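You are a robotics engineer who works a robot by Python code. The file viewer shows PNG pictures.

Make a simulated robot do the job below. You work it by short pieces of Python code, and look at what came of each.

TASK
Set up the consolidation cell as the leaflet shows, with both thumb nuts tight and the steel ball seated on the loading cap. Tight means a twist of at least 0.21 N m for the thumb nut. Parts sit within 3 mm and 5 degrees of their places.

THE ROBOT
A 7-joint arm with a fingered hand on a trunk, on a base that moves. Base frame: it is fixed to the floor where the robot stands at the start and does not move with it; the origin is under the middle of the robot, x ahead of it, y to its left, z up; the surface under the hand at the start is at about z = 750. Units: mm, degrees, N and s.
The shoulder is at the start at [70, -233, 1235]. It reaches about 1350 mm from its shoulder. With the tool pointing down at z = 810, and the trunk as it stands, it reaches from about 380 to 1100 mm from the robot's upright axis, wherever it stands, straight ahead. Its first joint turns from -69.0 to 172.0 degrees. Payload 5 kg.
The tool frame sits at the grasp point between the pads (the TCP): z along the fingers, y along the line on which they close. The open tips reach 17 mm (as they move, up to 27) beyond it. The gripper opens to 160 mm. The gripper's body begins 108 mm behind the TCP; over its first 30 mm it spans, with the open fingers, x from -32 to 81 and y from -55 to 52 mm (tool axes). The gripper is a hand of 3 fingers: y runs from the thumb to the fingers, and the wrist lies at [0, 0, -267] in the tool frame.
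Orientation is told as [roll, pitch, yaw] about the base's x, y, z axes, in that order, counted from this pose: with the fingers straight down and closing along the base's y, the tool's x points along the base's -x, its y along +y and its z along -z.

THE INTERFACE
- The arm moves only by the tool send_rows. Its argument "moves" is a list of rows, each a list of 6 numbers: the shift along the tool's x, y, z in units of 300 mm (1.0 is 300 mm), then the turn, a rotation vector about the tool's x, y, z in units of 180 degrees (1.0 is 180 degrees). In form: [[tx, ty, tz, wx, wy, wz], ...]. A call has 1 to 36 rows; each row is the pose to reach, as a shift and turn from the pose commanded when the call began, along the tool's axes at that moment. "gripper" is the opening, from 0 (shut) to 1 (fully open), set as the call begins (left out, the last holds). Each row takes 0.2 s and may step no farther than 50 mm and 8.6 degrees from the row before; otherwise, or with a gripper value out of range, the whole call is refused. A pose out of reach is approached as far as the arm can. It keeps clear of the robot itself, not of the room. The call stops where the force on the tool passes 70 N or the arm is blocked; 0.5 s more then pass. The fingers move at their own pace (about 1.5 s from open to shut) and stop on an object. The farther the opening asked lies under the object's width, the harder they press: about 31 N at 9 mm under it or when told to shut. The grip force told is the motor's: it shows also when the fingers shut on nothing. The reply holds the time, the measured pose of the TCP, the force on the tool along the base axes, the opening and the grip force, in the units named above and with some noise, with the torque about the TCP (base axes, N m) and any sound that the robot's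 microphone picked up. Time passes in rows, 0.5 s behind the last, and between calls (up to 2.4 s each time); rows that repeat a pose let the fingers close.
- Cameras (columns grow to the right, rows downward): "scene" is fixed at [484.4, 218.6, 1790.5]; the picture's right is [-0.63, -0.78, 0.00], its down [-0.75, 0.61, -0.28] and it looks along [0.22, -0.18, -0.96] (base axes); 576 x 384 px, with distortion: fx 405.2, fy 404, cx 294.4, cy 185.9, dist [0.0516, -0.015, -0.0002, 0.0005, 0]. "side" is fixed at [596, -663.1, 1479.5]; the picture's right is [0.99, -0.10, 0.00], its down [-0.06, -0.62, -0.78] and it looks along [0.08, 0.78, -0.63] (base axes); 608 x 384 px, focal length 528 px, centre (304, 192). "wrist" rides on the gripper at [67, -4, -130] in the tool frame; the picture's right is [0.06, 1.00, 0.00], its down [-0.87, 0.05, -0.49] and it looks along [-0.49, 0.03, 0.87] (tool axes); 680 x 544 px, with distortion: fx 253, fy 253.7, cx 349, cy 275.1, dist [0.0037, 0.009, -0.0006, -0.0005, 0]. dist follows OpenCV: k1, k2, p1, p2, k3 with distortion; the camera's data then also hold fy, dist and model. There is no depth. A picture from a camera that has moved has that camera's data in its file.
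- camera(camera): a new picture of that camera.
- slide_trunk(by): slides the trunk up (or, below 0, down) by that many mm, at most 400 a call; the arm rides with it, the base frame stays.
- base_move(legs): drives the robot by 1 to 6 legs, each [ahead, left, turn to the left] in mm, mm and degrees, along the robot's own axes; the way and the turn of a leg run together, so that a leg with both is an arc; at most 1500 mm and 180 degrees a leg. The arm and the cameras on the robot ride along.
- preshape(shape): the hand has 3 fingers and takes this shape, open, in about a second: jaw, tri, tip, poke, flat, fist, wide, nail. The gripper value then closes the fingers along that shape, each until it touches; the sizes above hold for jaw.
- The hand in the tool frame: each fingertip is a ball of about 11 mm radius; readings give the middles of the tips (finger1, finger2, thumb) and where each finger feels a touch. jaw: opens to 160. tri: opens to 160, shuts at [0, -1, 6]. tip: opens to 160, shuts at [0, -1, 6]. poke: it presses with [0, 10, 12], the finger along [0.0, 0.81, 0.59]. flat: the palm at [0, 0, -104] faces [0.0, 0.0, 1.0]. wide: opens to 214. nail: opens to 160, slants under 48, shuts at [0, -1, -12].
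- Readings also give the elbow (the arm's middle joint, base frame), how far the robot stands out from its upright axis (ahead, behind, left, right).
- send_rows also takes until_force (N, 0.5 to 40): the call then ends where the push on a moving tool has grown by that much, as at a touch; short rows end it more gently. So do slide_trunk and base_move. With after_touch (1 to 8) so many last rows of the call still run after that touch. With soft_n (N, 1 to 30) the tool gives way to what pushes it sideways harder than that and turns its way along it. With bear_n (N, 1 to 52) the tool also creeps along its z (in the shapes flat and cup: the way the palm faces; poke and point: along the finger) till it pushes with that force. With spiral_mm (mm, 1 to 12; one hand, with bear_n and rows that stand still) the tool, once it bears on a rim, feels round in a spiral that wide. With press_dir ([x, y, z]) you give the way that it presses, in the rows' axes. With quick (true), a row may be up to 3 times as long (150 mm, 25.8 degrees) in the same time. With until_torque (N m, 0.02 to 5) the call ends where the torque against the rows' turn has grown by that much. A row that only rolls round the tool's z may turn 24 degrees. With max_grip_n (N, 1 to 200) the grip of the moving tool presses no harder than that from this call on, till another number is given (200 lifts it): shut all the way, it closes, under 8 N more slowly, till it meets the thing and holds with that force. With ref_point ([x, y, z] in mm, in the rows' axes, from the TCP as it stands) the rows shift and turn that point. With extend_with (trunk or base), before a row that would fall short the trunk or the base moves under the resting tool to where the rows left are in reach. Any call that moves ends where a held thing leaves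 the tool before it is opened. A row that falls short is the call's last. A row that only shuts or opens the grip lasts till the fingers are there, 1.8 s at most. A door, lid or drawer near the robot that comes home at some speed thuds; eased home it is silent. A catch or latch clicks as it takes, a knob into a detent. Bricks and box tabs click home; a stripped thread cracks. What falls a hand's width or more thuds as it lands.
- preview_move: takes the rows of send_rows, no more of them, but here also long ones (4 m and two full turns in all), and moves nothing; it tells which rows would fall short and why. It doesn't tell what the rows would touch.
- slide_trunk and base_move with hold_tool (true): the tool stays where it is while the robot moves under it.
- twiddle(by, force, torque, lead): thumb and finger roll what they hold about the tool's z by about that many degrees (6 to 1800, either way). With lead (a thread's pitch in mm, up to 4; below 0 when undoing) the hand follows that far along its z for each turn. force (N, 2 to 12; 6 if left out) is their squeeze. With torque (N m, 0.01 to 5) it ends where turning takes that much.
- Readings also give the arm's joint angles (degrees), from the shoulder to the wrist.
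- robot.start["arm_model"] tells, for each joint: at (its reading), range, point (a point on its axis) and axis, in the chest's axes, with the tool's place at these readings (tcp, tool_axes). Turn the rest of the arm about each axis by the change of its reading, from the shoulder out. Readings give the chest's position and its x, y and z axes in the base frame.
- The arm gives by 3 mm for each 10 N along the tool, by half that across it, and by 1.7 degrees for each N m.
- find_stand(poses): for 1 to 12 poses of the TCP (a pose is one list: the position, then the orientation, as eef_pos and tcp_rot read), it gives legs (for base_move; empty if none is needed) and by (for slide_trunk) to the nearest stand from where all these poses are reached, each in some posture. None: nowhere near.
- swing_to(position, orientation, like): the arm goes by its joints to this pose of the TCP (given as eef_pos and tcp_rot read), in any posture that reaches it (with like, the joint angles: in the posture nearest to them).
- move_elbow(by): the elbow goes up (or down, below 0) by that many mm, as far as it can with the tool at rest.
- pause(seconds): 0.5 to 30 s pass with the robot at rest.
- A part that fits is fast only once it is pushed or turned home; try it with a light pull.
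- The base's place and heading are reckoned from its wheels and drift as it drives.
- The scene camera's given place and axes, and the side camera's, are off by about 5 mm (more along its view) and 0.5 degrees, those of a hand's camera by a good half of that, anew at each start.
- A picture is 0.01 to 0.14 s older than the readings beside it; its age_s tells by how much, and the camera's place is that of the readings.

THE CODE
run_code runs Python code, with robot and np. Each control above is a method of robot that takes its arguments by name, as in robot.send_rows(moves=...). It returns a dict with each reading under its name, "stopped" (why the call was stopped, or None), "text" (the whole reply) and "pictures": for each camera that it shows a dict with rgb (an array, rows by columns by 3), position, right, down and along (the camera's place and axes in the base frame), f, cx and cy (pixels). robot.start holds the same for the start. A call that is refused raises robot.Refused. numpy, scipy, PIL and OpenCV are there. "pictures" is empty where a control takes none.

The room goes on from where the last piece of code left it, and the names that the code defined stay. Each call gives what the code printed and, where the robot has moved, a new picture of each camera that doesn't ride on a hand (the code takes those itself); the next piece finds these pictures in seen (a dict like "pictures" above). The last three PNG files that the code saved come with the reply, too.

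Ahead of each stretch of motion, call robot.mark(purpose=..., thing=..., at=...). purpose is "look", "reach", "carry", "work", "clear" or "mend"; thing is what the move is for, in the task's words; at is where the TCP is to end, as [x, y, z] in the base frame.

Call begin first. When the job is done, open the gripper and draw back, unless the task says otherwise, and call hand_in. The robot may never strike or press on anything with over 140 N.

Request:
begin()

```text
The code runs in /workdir/runs/start0.
time_s: 0.0
eef_pos: [681.8, 131.9, 1018.0]
tcp_rot: [0.2, 0.1, -0.1]
contact_force: [1.0, -0.1, 0.7]
moment: [0.02, -0.01, 0.01]
width: 159.9
grasp_force: 0.1
shape: jaw
fingertips: [[15.7, 90.0, 7.5], [-14.4, 89.8, 7.8], [0.2, -92.0, 5.1]]
joint angles: [115.8, 8.4, -105.4, 101.5, -73.7, 22.5, 92.9]
elbow: [577.0, -283.0, 1472.7]
trunk travel left (down, up): [-625.0, 315.0]
robot x, y, heading: [1.6, -0.4, -0.0]
stands out: [733.0, 280.0, 280.0, 358.0]
chest position: [6.1, -1.8, 1234.5]
chest axes: [[1.0, 0.0, -0.0048], [0.0, 1.0, 0.0016], [0.0048, -0.0016, 1.0]]
at 0 s; pictures: scene, side
```

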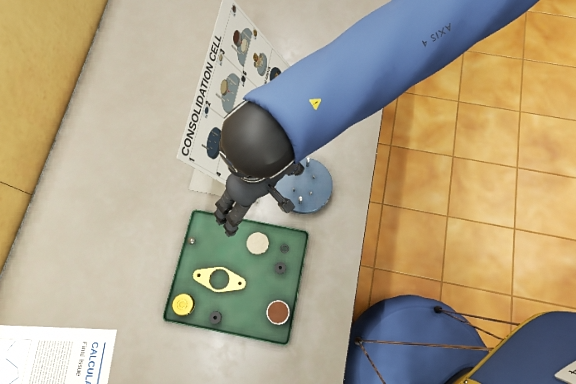

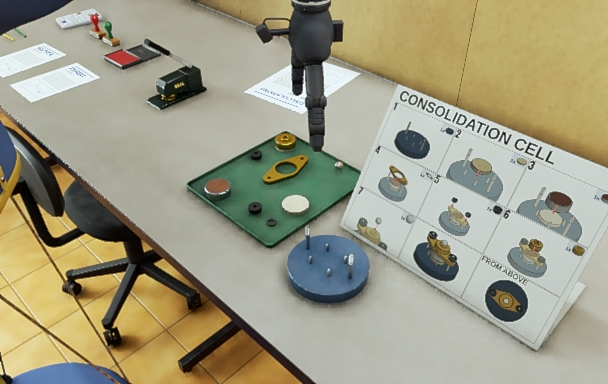

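```python
from PIL import Image
import cv2, os
print(robot.start.keys())
print(robot.start['text'])
P={}
for c in ['scene','side','wrist']:
    r=robot.camera(camera=c)
    P[c]=r['pictures'][c]
    print(c,{k:v for k,v in P[c].items() if k!='rgb'})
def up(img,box,s,name):
    im=Image.fromarray(img).crop(box)
    im=im.resize((int(im.width*s),int(im.height*s)),Image.LANCZOS); im.save(name)
up(P['side']['rgb'],(330,70,608,360),4,'a.png')
up(P['side']['rgb'],(170,110,400,320),5,'b.png')
up(P['wrist']['rgb'],(0,0,680,544),2,'c.png')
print(robot.start['arm_model'])
```

```text
dict_keys(['stopped', 'text', 'time_s', 'eef_pos', 'tcp_rot', 'contact_force', 'moment', 'width', 'grasp_force', 'shape', 'fingertips', 'joint angles', 'elbow', 'trunk travel left (down, up)', 'robot x, y, heading', 'stands out', 'chest position', 'chest axes', 'pictures', 'arm_model'])
time_s: 0.0
eef_pos: [681.8, 131.9, 1018.0]
tcp_rot: [0.2, 0.1, -0.1]
contact_force: [1.0, -0.1, 0.7]
moment: [0.02, -0.01, 0.01]
width: 159.9
grasp_force: 0.1
shape: jaw
fingertips: [[15.7, 90.0, 7.5], [-14.4, 89.8, 7.8], [0.2, -92.0, 5.1]]
joint angles: [115.8, 8.4, -105.4, 101.5, -73.7, 22.5, 92.9]
elbow: [577.0, -283.0, 1472.7]
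trunk travel left (down, up): [-625.0, 315.0]
robot x, y, heading: [1.6, -0.4, -0.0]
stands out: [733.0, 280.0, 280.0, 358.0]
chest position: [6.1, -1.8, 1234.5]
chest axes: [[1.0, 0.0, -0.0048], [0.0, 1.0, 0.0016], [0.0048, -0.0016, 1.0]]
scene {'position': array([ 484.4,  218.6, 1790.5]), 'right': array([-0.631 , -0.7758,  0.    ]), 'down': array([-0.7453,  0.6061, -0.2779]), 'along': array([ 0.2156, -0.1753, -0.9606]), 'f': 405.2, 'cx': 294.4, 'cy': 185.9, 'fy': 404.0, 'dist': array([ 0.0516, -0.015 , -0.0002,  0.0005,  0.    ]), 'model': 'radial', 'age_s': 0.053}
side {'position': array([ 596. , -663.1, 1479.5]), 'right': array([ 0.995 , -0.1004,  0.    ]), 'down': array([-0.0628, -0.6224, -0.7802]), 'along': array([ 0.0783,  0.7763, -0.6255]), 'f': 527.5, 'cx': 304.0, 'cy': 192.0, 'age_s': 0.055}
wrist {'position': array([ 615.8,  125.8, 1148.4]), 'right': array([-0.0634,  0.998 ,  0.0019]), 'down': array([0.8694, 0.0543, 0.4912]), 'along': array([ 0.4901,  0.0328, -0.8711]), 'f': 253.0, 'cx': 349.0, 'cy': 275.1, 'fy': 253.7, 'dist': array([ 0.0037,  0.009 , -0.0006, -0.0005,  0.    ]), 'model': 'radial', 'age_s': 0.05}
{'at': [115.77, 8.44, -105.36, 101.54, -73.72, 22.49, 92.89], 'range': [[-66.0, 170.0], [-23.0, 147.0], [-147.0, 147.0], [2.0, 144.0], [-84.0, 84.0], [-115.0, 115.0], [-172.0, 172.0]], 'point': [[64.1, -143.3, 1.1], [64.1, -231.2, 1.2], [213.8, -255.9, 74.4], [572.4, -277.4, 238.6], [632.8, 133.1, 142.7], [669.6, 134.7, 56.0], [670.1, 134.6, 1.0]], 'axis': [[0.0, -1.0, 0.0016], [0.439, -0.0014, -0.8985], [0.8887, -0.1462, 0.4345], [-0.3884, 0.2634, 0.883], [0.9195, 0.0475, 0.3903], [-0.0505, 0.9987, -0.0027], [0.0086, -0.0023, -1.0]], 'slides': [False, False, False, False, False, False, False], 'tcp': [671.9, 134.1, -210.8], 'tool_axes': [[-1.0, 0.0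, -0.0086], [0.0, 1.0, -0.0023], [0.0086, -0.0023, -1.0]]}
at 0 s; pictures: a.png, b.png, c.png
```

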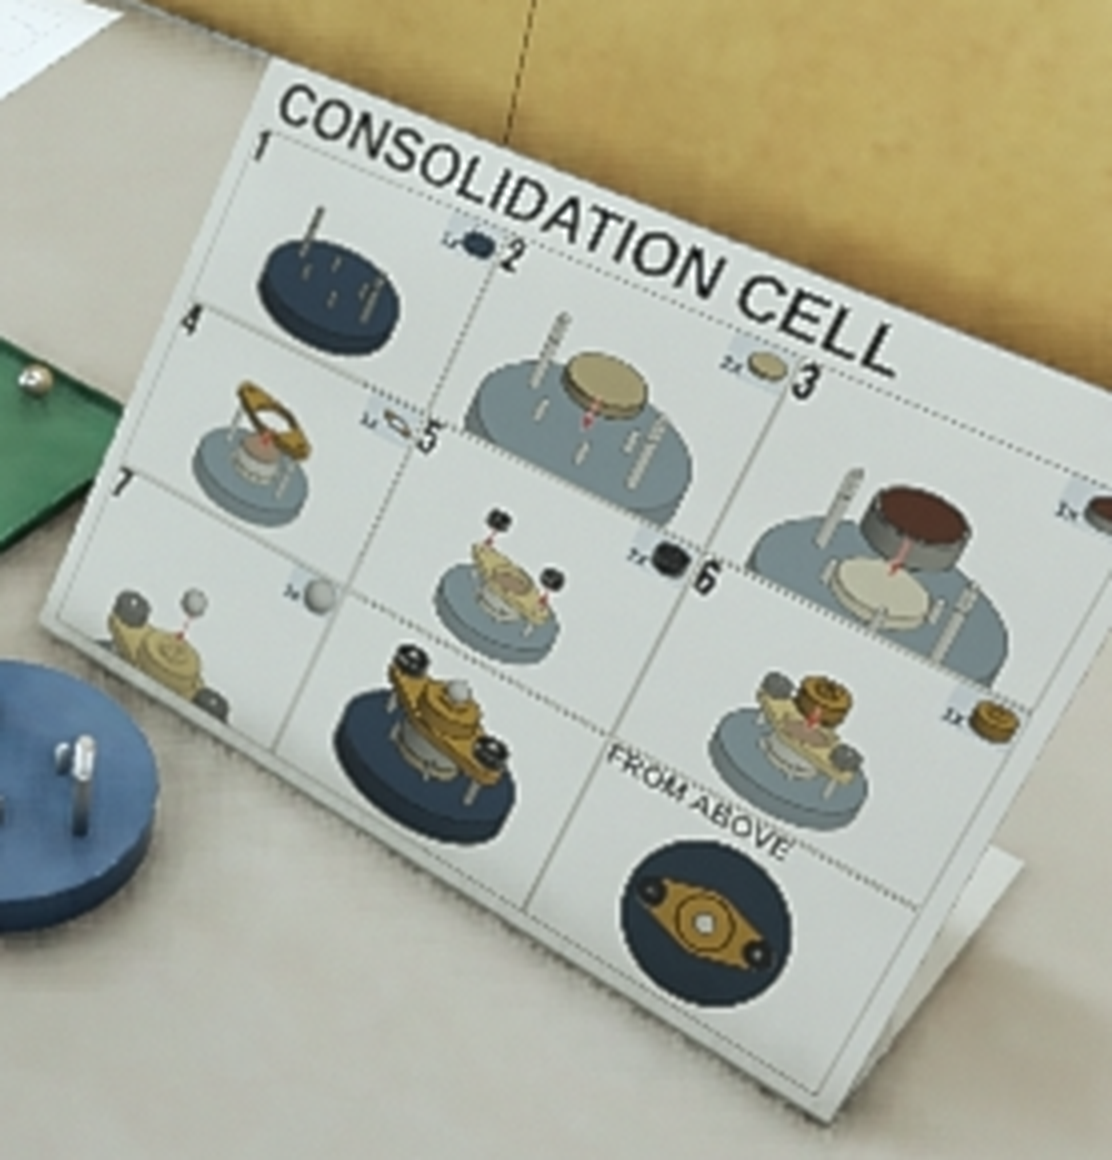

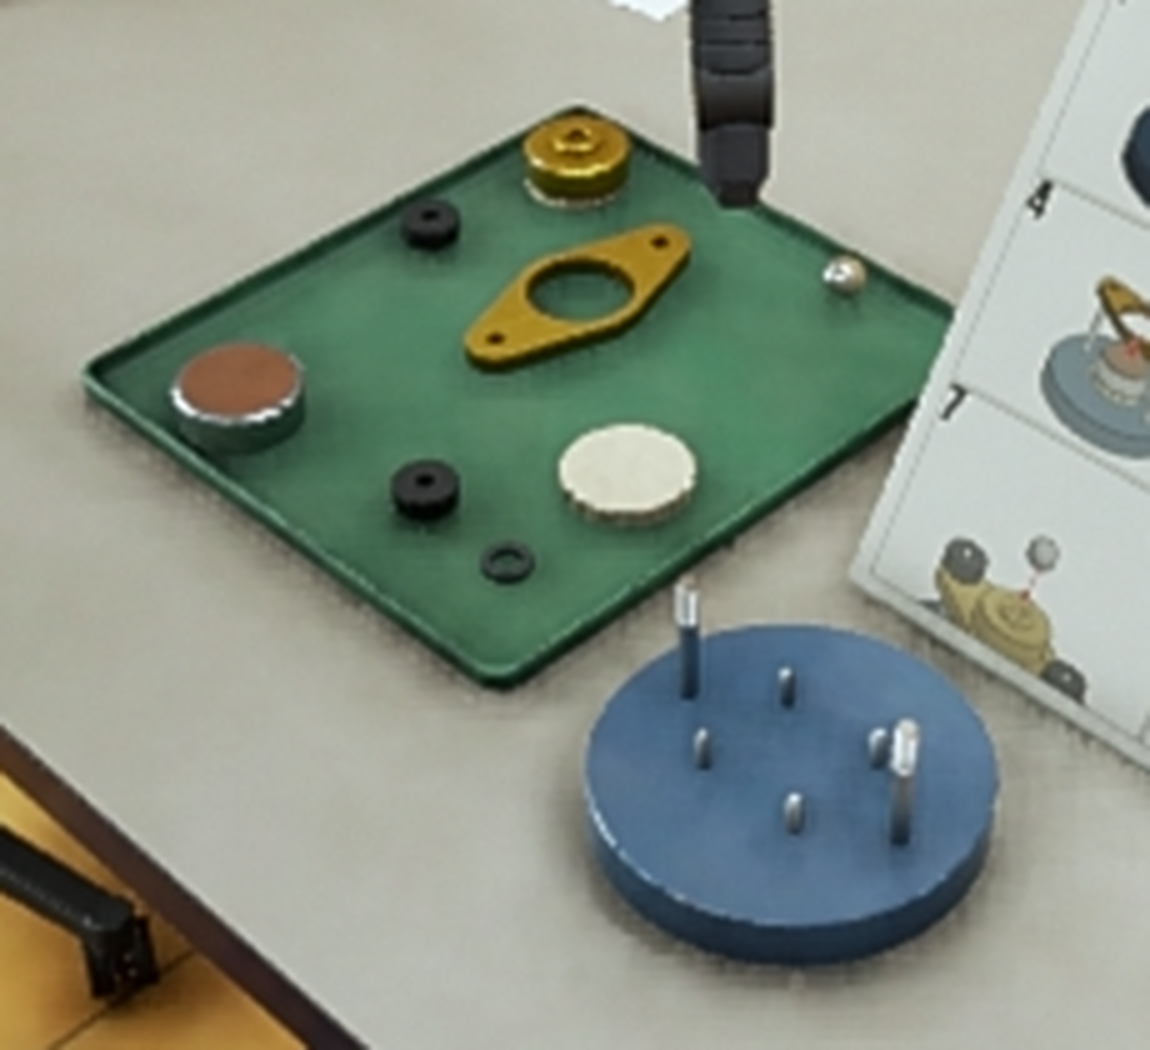

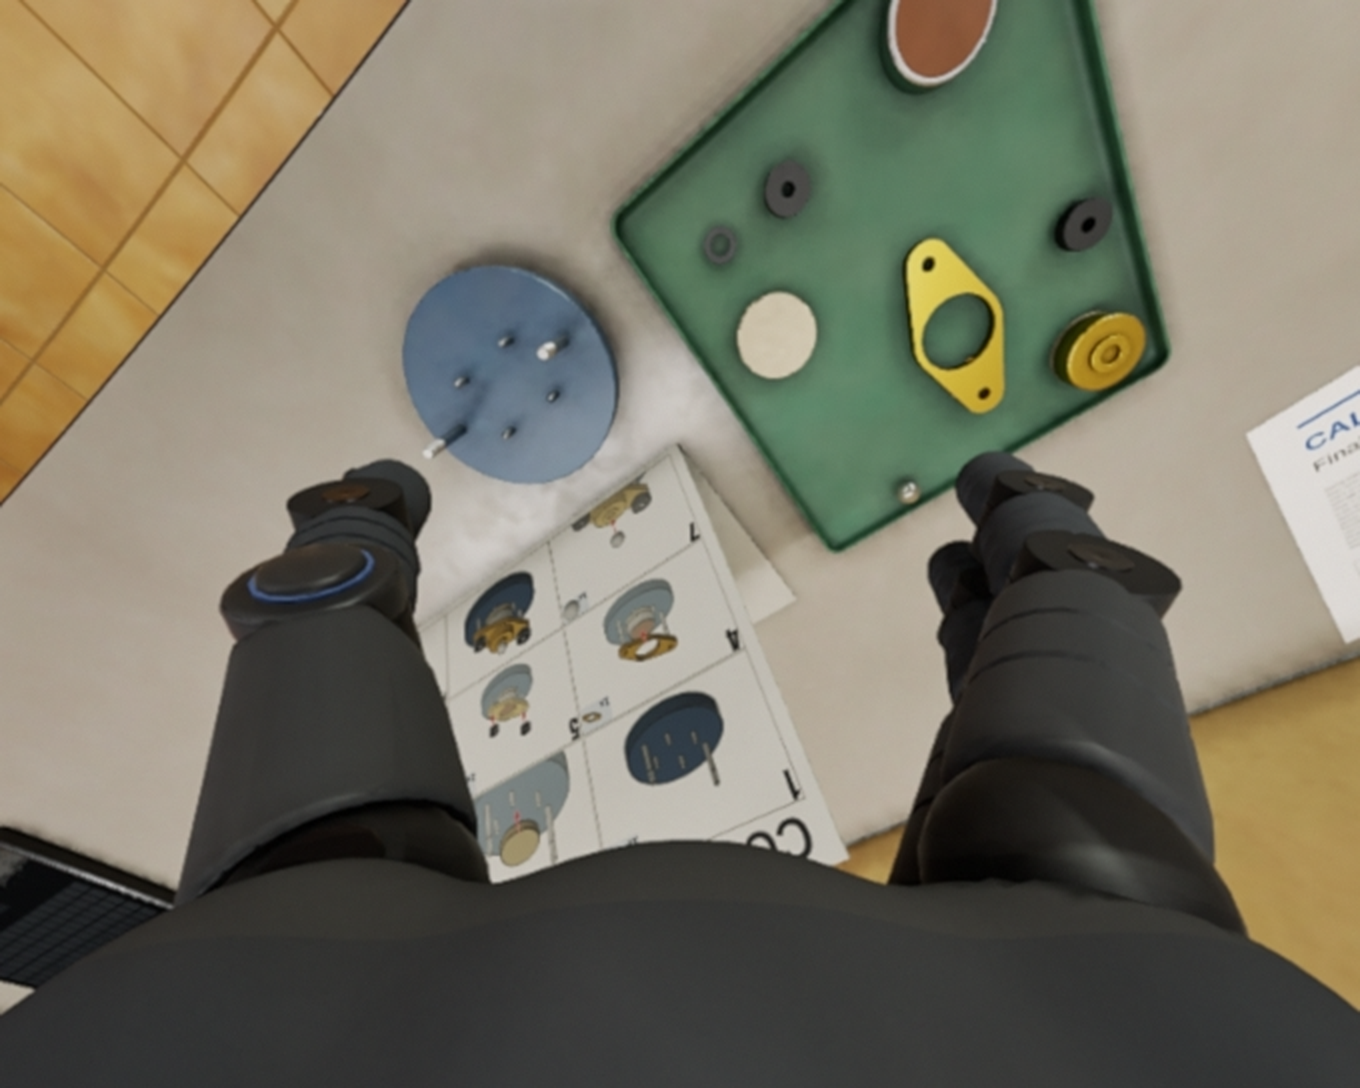

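```python
def avg(c,n=8):
    L=[];p=None
    for i in range(n):
        p=robot.camera(camera=c)['pictures'][c]; L.append(p['rgb'].astype(float))
    p=dict(p); p['rgb']=np.clip(np.mean(L,0),0,255).astype(np.uint8); return p
P0={c:avg(c,10) for c in ['scene','side','wrist']}
src=np.float32([[330+274/4,70+58/4],[330+1200/4,70+425/4],[330+830/4,70+1122/4],[330+40/4,70+624/4]])
dst=np.float32([[0,0],[1400,0],[1400,1100],[0,1100]])
H=cv2.getPerspectiveTransform(src-0.5,dst)
Image.fromarray(cv2.warpPerspective(P0['side']['rgb'],H,(1400,1100),flags=cv2.INTER_LANCZOS4)).save('a.png')
up(P0['scene']['rgb'],(150,140,350,360),5,'b.png')
up(P0['wrist']['rgb'],(190,0,600,290),3.5,'c.png')
```

```text
at 0 s; pictures: a.png, b.png, c.png
```

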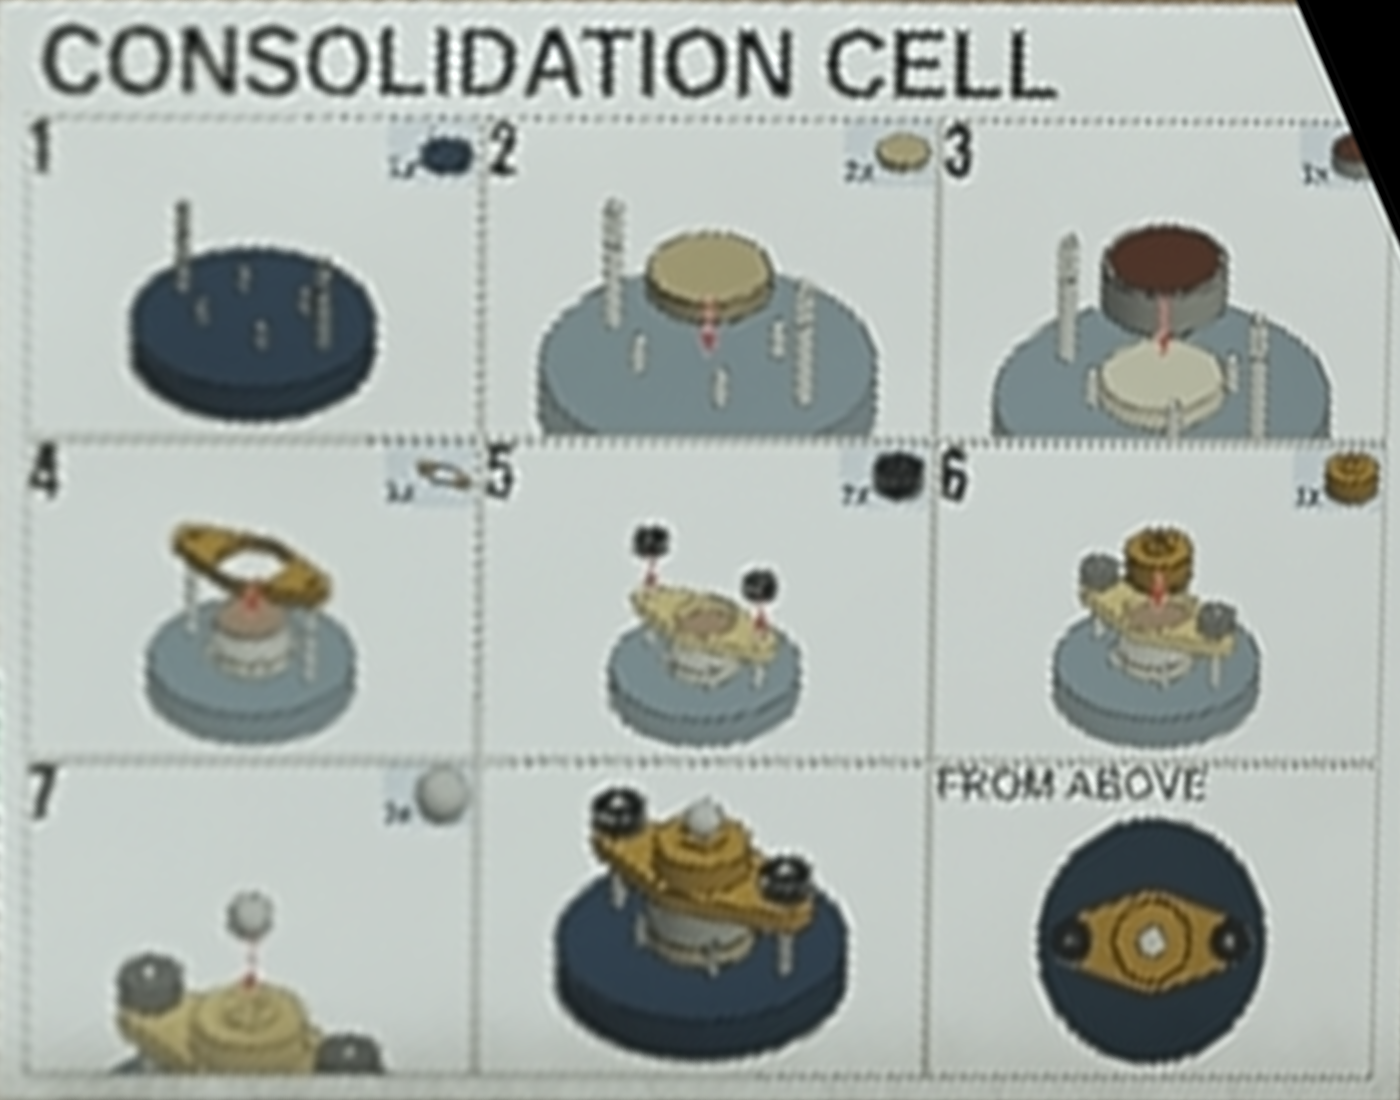

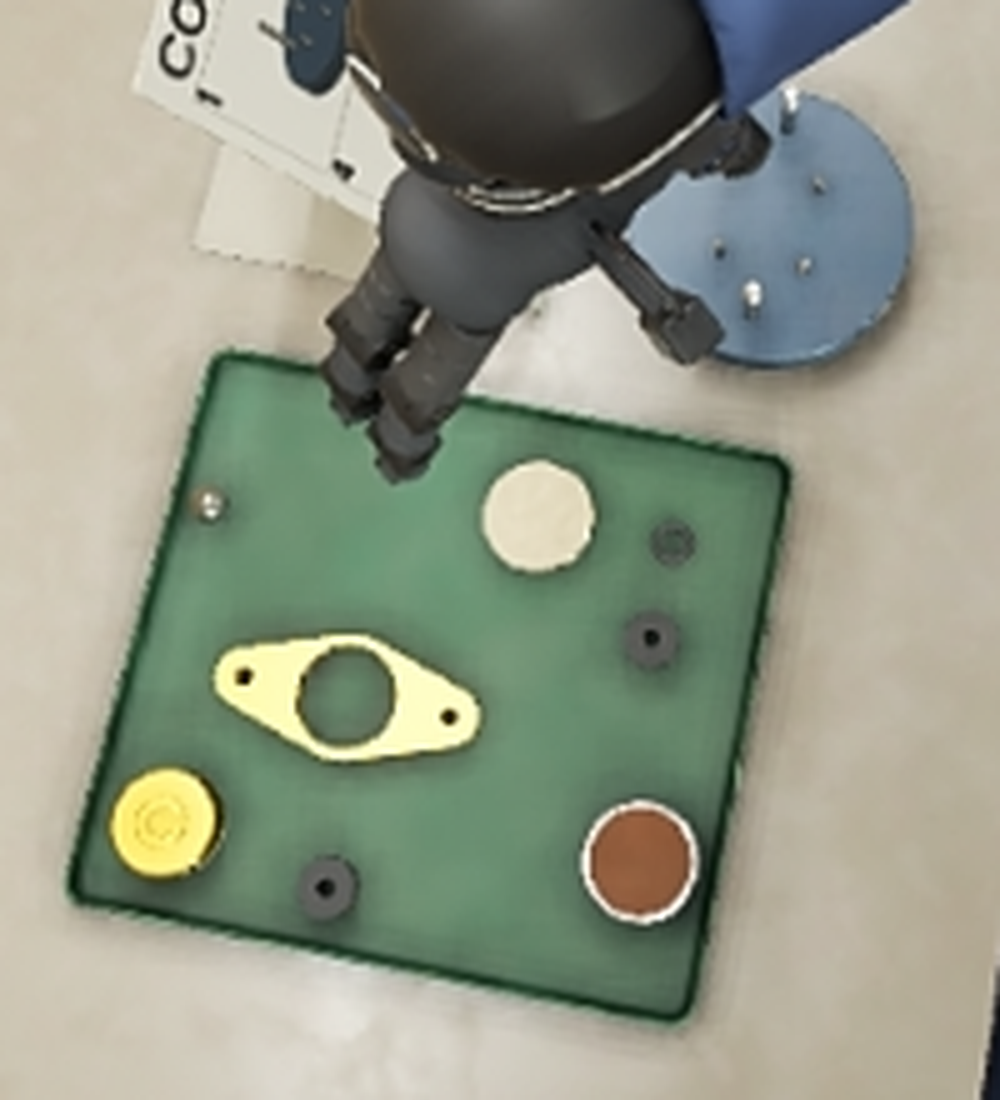

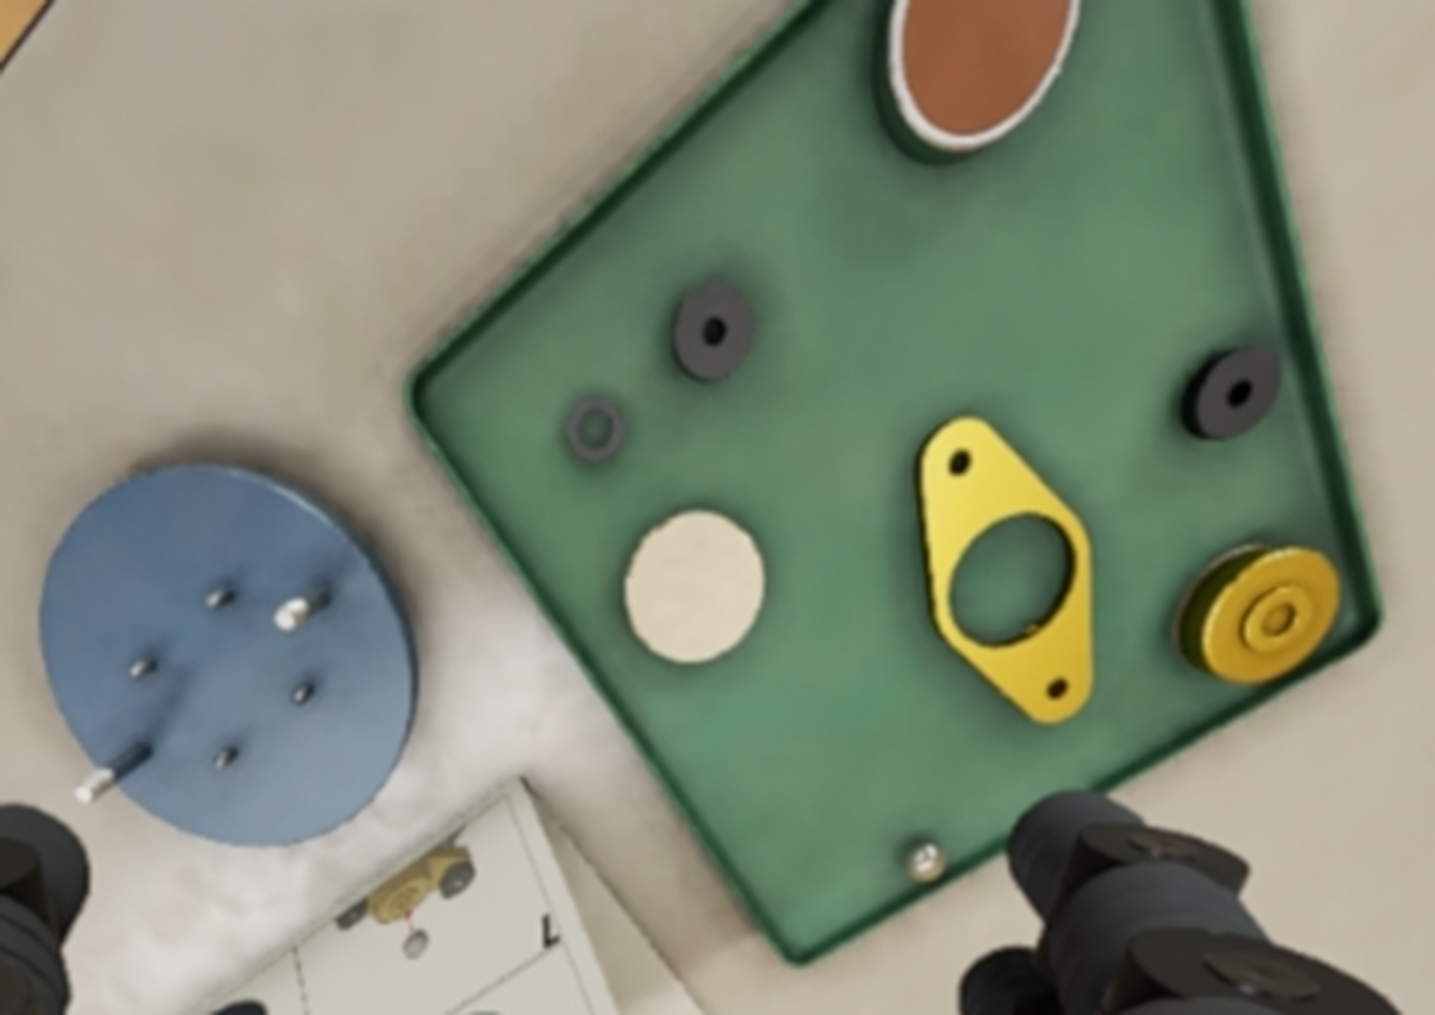

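```python
from scipy.spatial.transform import Rotation as Rot
from scipy.optimize import least_squares
def K(p): return np.array([[p['f'],0,p['cx']],[0,p.get('fy',p['f']),p['cy']],[0,0,1.]])
def D(p): return np.array(p.get('dist',np.zeros(5)),float)
def RC(p):
    M=np.array([p['right'],p['down'],p['along']],float); u,s,vt=np.linalg.svd(M); return u@vt
def proj(p,X):
    X=np.atleast_2d(np.array(X,float)); Xc=(X-p['position'])@RC(p).T
    return cv2.projectPoints(Xc,np.zeros(3),np.zeros(3),K(p),D(p))[0].reshape(-1,2)
def ray(p,uv):
    n=cv2.undistortPoints(np.array(uv,float).reshape(-1,1,2),K(p),D(p)).reshape(-1,2)
    d=np.c_[n,np.ones(len(n))]@RC(p); return d/np.linalg.norm(d,axis=1)[:,None]
def onz(p,uv,z):
    d=ray(p,uv); t=(z-p['position'][2])/d[:,2]; return p['position']+d*t[:,None]
def tri(obs):
    A=np.zeros((3,3));b=np.zeros(3)
    for p,uv in obs:
        d=ray(p,uv)[0]; M=np.eye(3)-np.outer(d,d); w=1/np.linalg.norm(p['position']-[600,150,750])**2*p['f']**2
        A+=w*M;b+=w*M@p['position']
    X=np.linalg.solve(A,b); return X,[np.round(proj(p,X)[0]-uv,1) for p,uv in obs]
sc=lambda x,y:(150+x/5-.5,140+y/5-.5)
sd=lambda x,y:(170+x/5-.5,110+y/5-.5)
wr=lambda x,y:(190+x/3.5-.5,y/3.5-.5)
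F={'stone':(sc(539,516),sd(628,468),wr(695,586)),
'nutA':(sc(651,638),sd(425,481),wr(714,331)),
'nutB':(sc(325,887),sd(430,216),wr(1239,393)),
'ball':(sc(209,505),sd(844,275),wr(926,861)),
'cap':(sc(162,822),sd(576,137),wr(1277,619)),
'h1':(sc(449,716),sd(495,339),wr(960,462)),
'h2':(sc(244,677),sd(660,242),wr(1057,689)),
'oring':(sc(673,541),sd(508,559),wr(595,429)),
'stud1':(sc(752,292),sd(686,585),wr(288,616)),
'stud2':(sc(790,95),sd(905,728),wr(86,793)),
'ring':(sc(640,862),sd(238,380),None),
'stud1b':(sc(752,314),sd(689,694),wr(320,598)),
'stud2b':(sc(788,127),sd(901,838),wr(143,752)),
}
for k,v in F.items():
    obs=[(P0[c],uv) for c,uv in zip(['scene','side','wrist'],v) if uv is not None]
    X,e=tri(obs); print(k,X.round(1),e)
    if len(obs)==3: print('    side+wrist',tri(obs[1:])[0].round(1),'scene+side',tri(obs[:2])[0].round(1))
```

```text
stone [658.2 188.9 761.8] [array([ 3. , -2.5]), array([-2.3,  1.1]), array([2.8, 2.4])]
    side+wrist [657.6 183.5 768.4] scene+side [662.  198.8 755.7]
nutA [574.4 182.8 768.1] [array([ 3. , -2.8]), array([-1.5,  0.7]), array([3.2, 1.9])]
    side+wrist [575.1 177.5 774.6] scene+side [576.3 192.8 761. ]
nutB [581.6 378.6 763.4] [array([ 2.7, -2.4]), array([-1.4,  2. ]), array([4.2, 2. ])]
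    side+wrist [583.1 360.  782.2] scene+side [583.8 387.1 763. ]
ball [771.  317.  758.4] [array([ 2.2, -2.6]), array([-1.7,  2.4]), array([3. , 1.7])]
    side+wrist [767.8 307.3 768.9] scene+side [773.6 325.3 758.1]
cap [654.6 420.9 774.3] [array([ 2.2, -2.2]), array([-1.4,  2.6]), array([4.2, 1.9])]
    side+wrist [652.7 397.2 796.4] scene+side [656.5 427.5 776.9]
h1 [608.1 284.1 760.9] [array([ 2.9, -2.5]), array([-1.4,  1.5]), array([3.4, 1.9])]
    side+wrist [608.3 274.2 772.7] scene+side [610.4 293.8 757.4]
h2 [689.  352.5 758. ] [array([ 2.5, -2.6]), array([-1.5,  2.4]), array([3.6, 1.8])]
    side+wrist [686.6 337.6 773.9] scene+side [691.2 361.1 758.1]
oring [606.1 143.7 757.1] [array([ 3. , -2.6]), array([-1.8,  0.5]), array([2.8, 2. ])]
    side+wrist [606.2 139.5 762. ] scene+side [608.7 153.3 749.2]
stud1 [668.2  42.1 830.6] [array([ 3. , -2.7]), array([-2.1,  0. ]), array([3.3, 2. ])]
    side+wrist [668.1  39.  832.6] scene+side [671.6  50.9 822. ]
stud2 [735.  -37.5 831.1] [array([ 3. , -2.4]), array([-2.4, -0. ]), array([3.1, 1.8])]
    side+wrist [734.8 -40.6 832.2] scene+side [739.4 -29.8 822.1]
ring [496.6 262.9 766.9] [array([-0.6, -0.6]), array([-0.6,  0.1])]
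stud1b [669.4  40.3 776.7] [array([ 2.9, -2.6]), array([-2. ,  0.1]), array([2.8, 1.8])]
    side+wrist [669.2  37.2 779. ] scene+side [672.7  49.  767.5]
stud2b [735.8 -38.8 776.6] [array([ 2.8, -2.2]), array([-2.6,  0.1]), array([2.6, 1.9])]
    side+wrist [735.5 -41.7 778. ] scene+side [740.6 -31.3 767.5]
at 0 s; pictures: none, as the robot has not moved
```

```python
up(P0['scene']['rgb'],(150,0,350,220),5,'a.png')
up(P0['wrist']['rgb'],(190,110,450,450),4,'b.png')
up(P0['side']['rgb'],(270,200,390,320),10,'c.png')
```

```text
at 0 s; pictures: a.png, b.png, c.png
```

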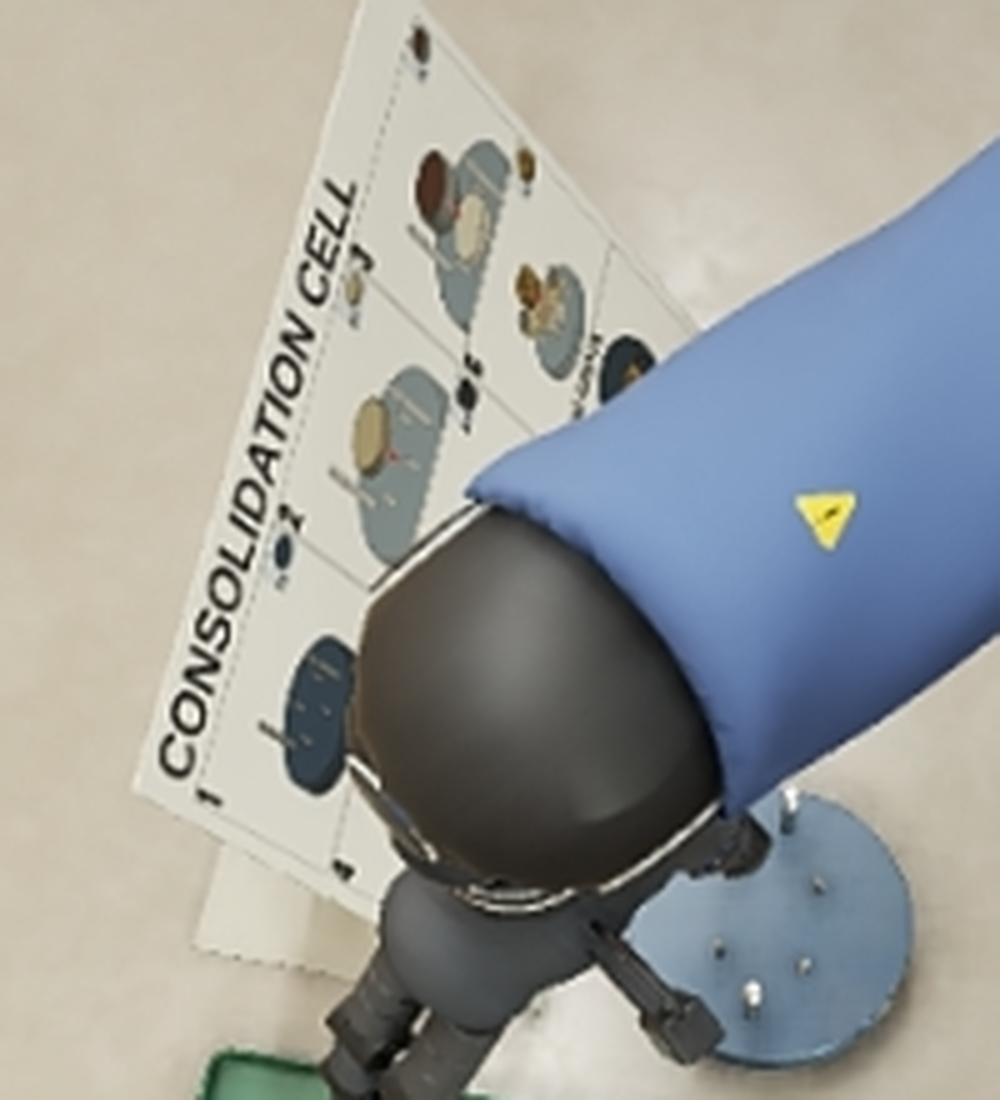

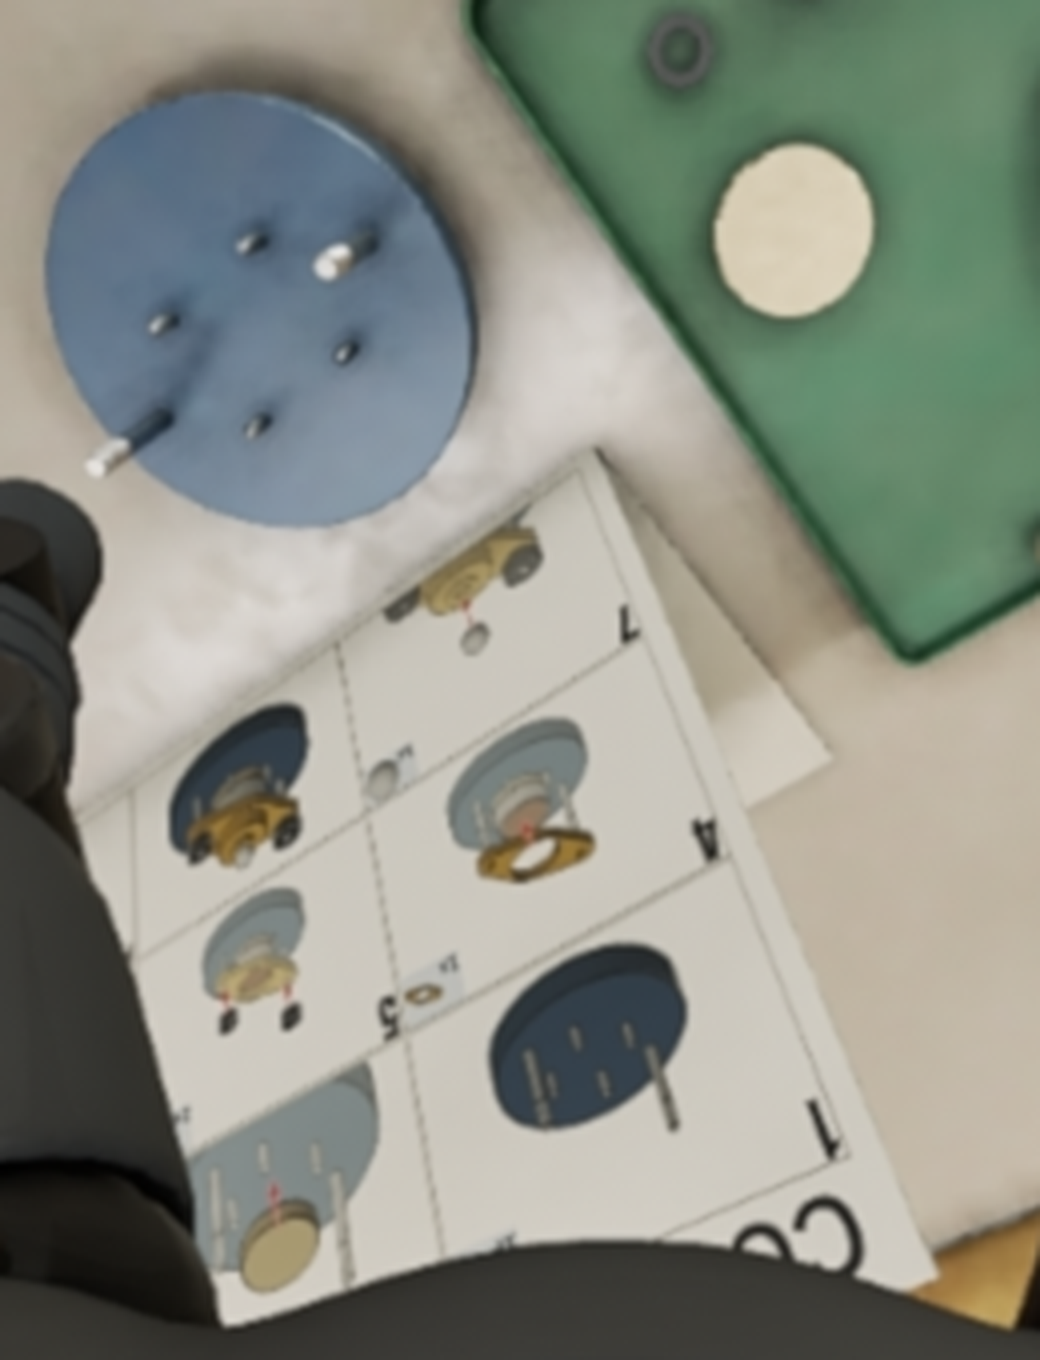

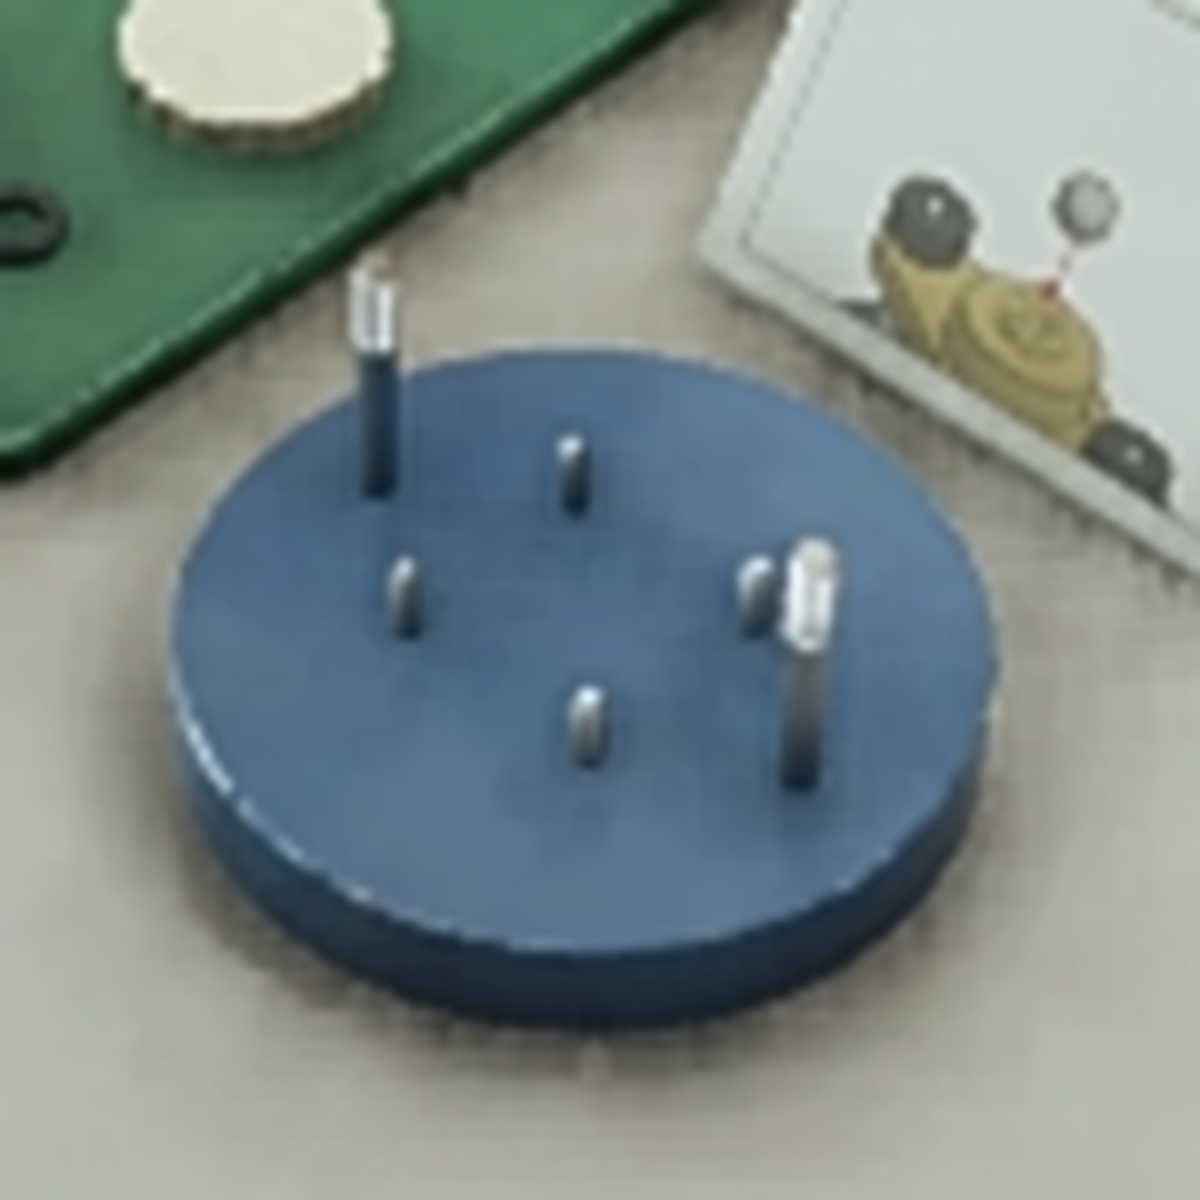

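```python
wb=lambda x,y:(190+x/4-.5,110+y/4-.5)
sa=lambda x,y:(150+x/5-.5,y/5-.5)
s10=lambda x,y:(270+x/10-.5,200+y/10-.5)
F.update({'leafTL':(sa(132,790),(330+274/4-.5,70+58/4-.5),wb(938,1277)),
'leafBL':(None,s10(696,256),wb(595,449)),
'foot':(sa(193,946),None,wb(833,759)),
'trayC1':(sc(790,460),sd(497,682),wr(410,396)),
'trayC2':(sc(70,897),sd(578,105),wr(1380,628)),
'trayC3':(sc(216,353),None,wr(797,966)),
'trayC4':(sc(690,1020),sd(83,376),None),
'pinA':(sc(719,249),s10(572,447),wb(343,355)),
'pinB':(sc(803,265),s10(404,570),wb(248,245)),
'pinC':(sc(818,185),s10(589,698),wb(160,325)),
'pinD':(None,s10(757,570),wb(254,428)),
})
def adj(p,v):
    q=dict(p); R=Rot.from_rotvec(np.radians(v[3:6])).as_matrix()
    q['position']=p['position']+v[:3]
    M=RC(p)@R.T; q['right'],q['down'],q['along']=M; return q
names=list(F); cams=['scene','side','wrist']
X0=np.array([tri([(P0[c],uv) for c,uv in zip(cams,F[k]) if uv is not None])[0] for k in names])
def res(v):
    C=[adj(P0[c],v[6*i:6*i+6]) for i,c in enumerate(cams)]; X=v[18:].reshape(-1,3); r=[]
    for k,x in zip(names,X):
        for c,uv in zip(C,F[k]):
            if uv is not None: r+=list((proj(c,x)[0]-uv)/(0.4 if not k.startswith('tray') else 1))
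    r+=list(v[:3]/4)+list(v[3:6]/.35)+list(v[6:9]/4)+list(v[9:12]/.35)+list(v[12:15]/2.2)+list(v[15:18]/.22)
    i=names.index
    r+=[(X[i('h1'),2]-X[i('h2'),2])/.3,(X[i('stud1'),2]-X[i('stud2'),2])/.5,(X[i('nutA'),2]-X[i('nutB'),2])/.3]
    return np.array(r)
s=least_squares(res,np.r_[np.zeros(18),X0.ravel()],loss='soft_l1')
print(s.x[:18].reshape(3,6).round(2),s.cost)
XB=dict(zip(names,s.x[18:].reshape(-1,3)))
for k in names: print(k,XB[k].round(1))
C0={c:adj(P0[c],s.x[6*i:6*i+6]) for i,c in enumerate(cams)}
print('leafBR',onz(C0['side'],(330+830/4,70+1122/4),752))
```

```text
[[-0.66 -3.16  1.92 -0.48  0.04 -0.17]
 [-0.26  0.53 -1.95 -0.28  0.3   0.07]
 [ 0.28  0.61  0.01  0.13 -0.05  0.02]] 10.066114884953315
stone [656.9 186.6 757.5]
nutA [572.8 180.8 762.7]
nutB [580.3 374.7 762.7]
ball [768.9 312.8 758.4]
cap [652.9 415.2 775.5]
h1 [606.8 281.7 758. ]
h2 [687.3 348.2 757.9]
oring [604.6 141.4 751.5]
stud1 [667.5  38.7 826.1]
stud2 [734.8 -41.8 826.3]
ring [493.6 251.  767.8]
stud1b [668.6  36.9 771.3]
stud2b [735.4 -42.8 771.9]
leafTL [ 858.7  214.7 1009.3]
leafBL [743.1 118.7 748.7]
foot [891.2 240.2 745.3]
trayC1 [598.3  70.5 751.6]
trayC2 [656.  472.3 757.8]
trayC3 [832.1 264.5 753.9]
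trayC4 [423.1 277.5 755.1]
pinA [703.8  29.9 785.3]
pinB [669.7   1.5 785.7]
pinC [698.1 -32.3 785. ]
pinD [732.5  -4.6 784.9]
leafBR [[1010.62099799 -208.73599442  752.        ]]
at 0 s; pictures: none, as the robot has not moved
```

```python
R0=np.diag([-1.,1,-1])
def Rt(rpy): return Rot.from_euler('xyz',rpy,degrees=True).as_matrix()@R0
for i in range(5):
    r=robot.camera(camera='wrist'); p=r['pictures']['wrist']
    print({k:v for k,v in r.items() if k not in('pictures',)} if i==0 else '', p['position'],p['along'],p['right'])
R=Rt(robot.start['tcp_rot']); print(R.T@(p['position']-robot.start['eef_pos']), RC(p)@R)
for yaw in (-50,40,130):
    print(yaw,robot.find_stand(poses=[[657,187,765,0,0,yaw],[701,-2,790,0,0,yaw],[494,251,765,0,0,yaw],[653,415,770,0,0,yaw],[769,313,760,0,0,yaw]])['text'])
```

```text
{'stopped': None, 'text': 'taken', 'taken': ''} [ 615.8  125.8 1148.4] [ 0.4901  0.0328 -0.8711] [-0.0634  0.998   0.0019]
 [ 615.8  125.8 1148.4] [ 0.4901  0.0328 -0.8711] [-0.0634  0.998   0.0019]
 [ 615.8  125.8 1148.4] [ 0.4901  0.0328 -0.8711] [-0.0634  0.998   0.0019]
 [ 615.8  125.8 1148.4] [ 0.4901  0.0328 -0.8711] [-0.0634  0.998   0.0019]
 [ 615.8  125.8 1148.4] [ 0.4901  0.0328 -0.8711] [-0.0634  0.998   0.0019]
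[  66.21674328   -5.76036629 -130.30552977] [[ 0.06514784  0.99787418  0.00169509]
 [-0.86841224  0.0575323  -0.49249387]
 [-0.49154444  0.03061287  0.87031426]]
-50 legs: [[75.0, 0.0, 0.0]]
by: 0.0
40 legs: [[75.0, 0.0, 0.0]]
by: 0.0
130 legs: [[75.0, 0.0, 0.0]]
by: 0.0
at 0 s; pictures: scene, side
```

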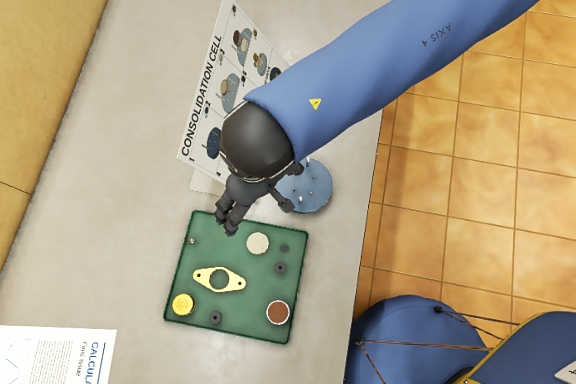

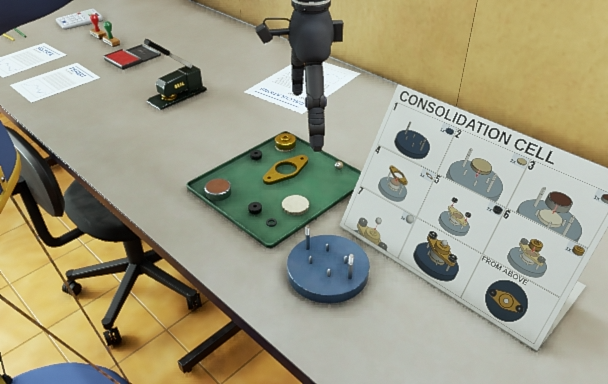

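```python
class S: pass
S.pos=np.array(robot.start['eef_pos'],float); S.R=Rt([0,0,0]); S.last=robot.start
def rows_for(poses):
    out=[]
    for p,R in poses:
        out.append(list(S.R.T@(np.array(p,float)-S.pos)/300)+list(Rot.from_matrix(S.R.T@R).as_rotvec()/np.pi))
    return [[float(x) for x in r] for r in out]
for nm,p in [('stone',[657,187,765]),('base',[701,-2,790]),('ring',[494,251,765]),('plate',[647,315,765]),('cap',[653,415,770]),('ball',[769,313,760]),('nutB',[580,375,765])]:
    for yaw in (-50,40,130):
        r=robot.preview_move(moves=rows_for([(p,Rt([0,0,yaw]))]))
        print(nm,yaw,r['text'].replace('\n',' | '))
```

```text
stone -50 every row is in reach | fingertips at the last pose, as now bent (base frame): [[715.0, 256.0, 758.0], [734.0, 233.0, 758.0], [585.0, 128.0, 760.0]]
stone 40 every row is in reach | fingertips at the last pose, as now bent (base frame): [[586.0, 246.0, 758.0], [609.0, 266.0, 758.0], [715.0, 116.0, 760.0]]
stone 130 every row is in reach | fingertips at the last pose, as now bent (base frame): [[596.0, 118.0, 758.0], [577.0, 141.0, 758.0], [726.0, 246.0, 760.0]]
base -50 every row is in reach | fingertips at the last pose, as now bent (base frame): [[759.0, 67.0, 783.0], [778.0, 44.0, 783.0], [629.0, -61.0, 785.0]]
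base 40 every row is in reach | fingertips at the last pose, as now bent (base frame): [[630.0, 57.0, 783.0], [653.0, 77.0, 783.0], [759.0, -73.0, 785.0]]
base 130 every row is in reach | fingertips at the last pose, as now bent (base frame): [[640.0, -71.0, 783.0], [621.0, -48.0, 783.0], [770.0, 57.0, 785.0]]
ring -50 every row is in reach | fingertips at the last pose, as now bent (base frame): [[552.0, 320.0, 758.0], [571.0, 297.0, 758.0], [422.0, 192.0, 760.0]]
ring 40 every row is in reach | fingertips at the last pose, as now bent (base frame): [[423.0, 310.0, 758.0], [446.0, 330.0, 758.0], [552.0, 180.0, 760.0]]
ring 130 every row is in reach | fingertips at the last pose, as now bent (base frame): [[433.0, 182.0, 758.0], [414.0, 205.0, 758.0], [563.0, 310.0, 760.0]]
plate -50 every row is in reach | fingertips at the last pose, as now bent (base frame): [[705.0, 384.0, 758.0], [724.0, 361.0, 758.0], [575.0, 256.0, 760.0]]
plate 40 every row is in reach | fingertips at the last pose, as now bent (base frame): [[576.0, 374.0, 758.0], [599.0, 394.0, 758.0], [705.0, 244.0, 760.0]]
plate 130 every row is in reach | fingertips at the last pose, as now bent (base frame): [[586.0, 246.0, 758.0], [567.0, 269.0, 758.0], [716.0, 374.0, 760.0]]
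cap -50 every row is in reach | fingertips at the last pose, as now bent (base frame): [[711.0, 484.0, 763.0], [730.0, 461.0, 763.0], [581.0, 356.0, 765.0]]
cap 40 every row is in reach | fingertips at the last pose, as now bent (base frame): [[582.0, 474.0, 763.0], [605.0, 494.0, 763.0], [711.0, 344.0, 765.0]]
cap 130 every row is in reach | fingertips at the last pose, as now bent (base frame): [[592.0, 346.0, 763.0], [573.0, 369.0, 763.0], [722.0, 474.0, 765.0]]
ball -50 every row is in reach | fingertips at the last pose, as now bent (base frame): [[827.0, 382.0, 753.0], [846.0, 359.0, 753.0], [697.0, 254.0, 755.0]]
ball 40 every row is in reach | fingertips at the last pose, as now bent (base frame): [[698.0, 372.0, 753.0], [721.0, 392.0, 753.0], [827.0, 242.0, 755.0]]
ball 130 every row is in reach | fingertips at the last pose, as now bent (base frame): [[708.0, 244.0, 753.0], [689.0, 267.0, 753.0], [838.0, 372.0, 755.0]]
nutB -50 every row is in reach | fingertips at the last pose, as now bent (base frame): [[638.0, 444.0, 758.0], [657.0, 421.0, 758.0], [508.0, 316.0, 760.0]]
nutB 40 every row is in reach | fingertips at the last pose, as now bent (base frame): [[509.0, 434.0, 758.0], [532.0, 454.0, 758.0], [638.0, 304.0, 760.0]]
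nutB 130 every row is in reach | fingertips at the last pose, as now bent (base frame): [[519.0, 306.0, 758.0], [500.0, 329.0, 758.0], [649.0, 434.0, 760.0]]
at 0 s; pictures: scene, side
```

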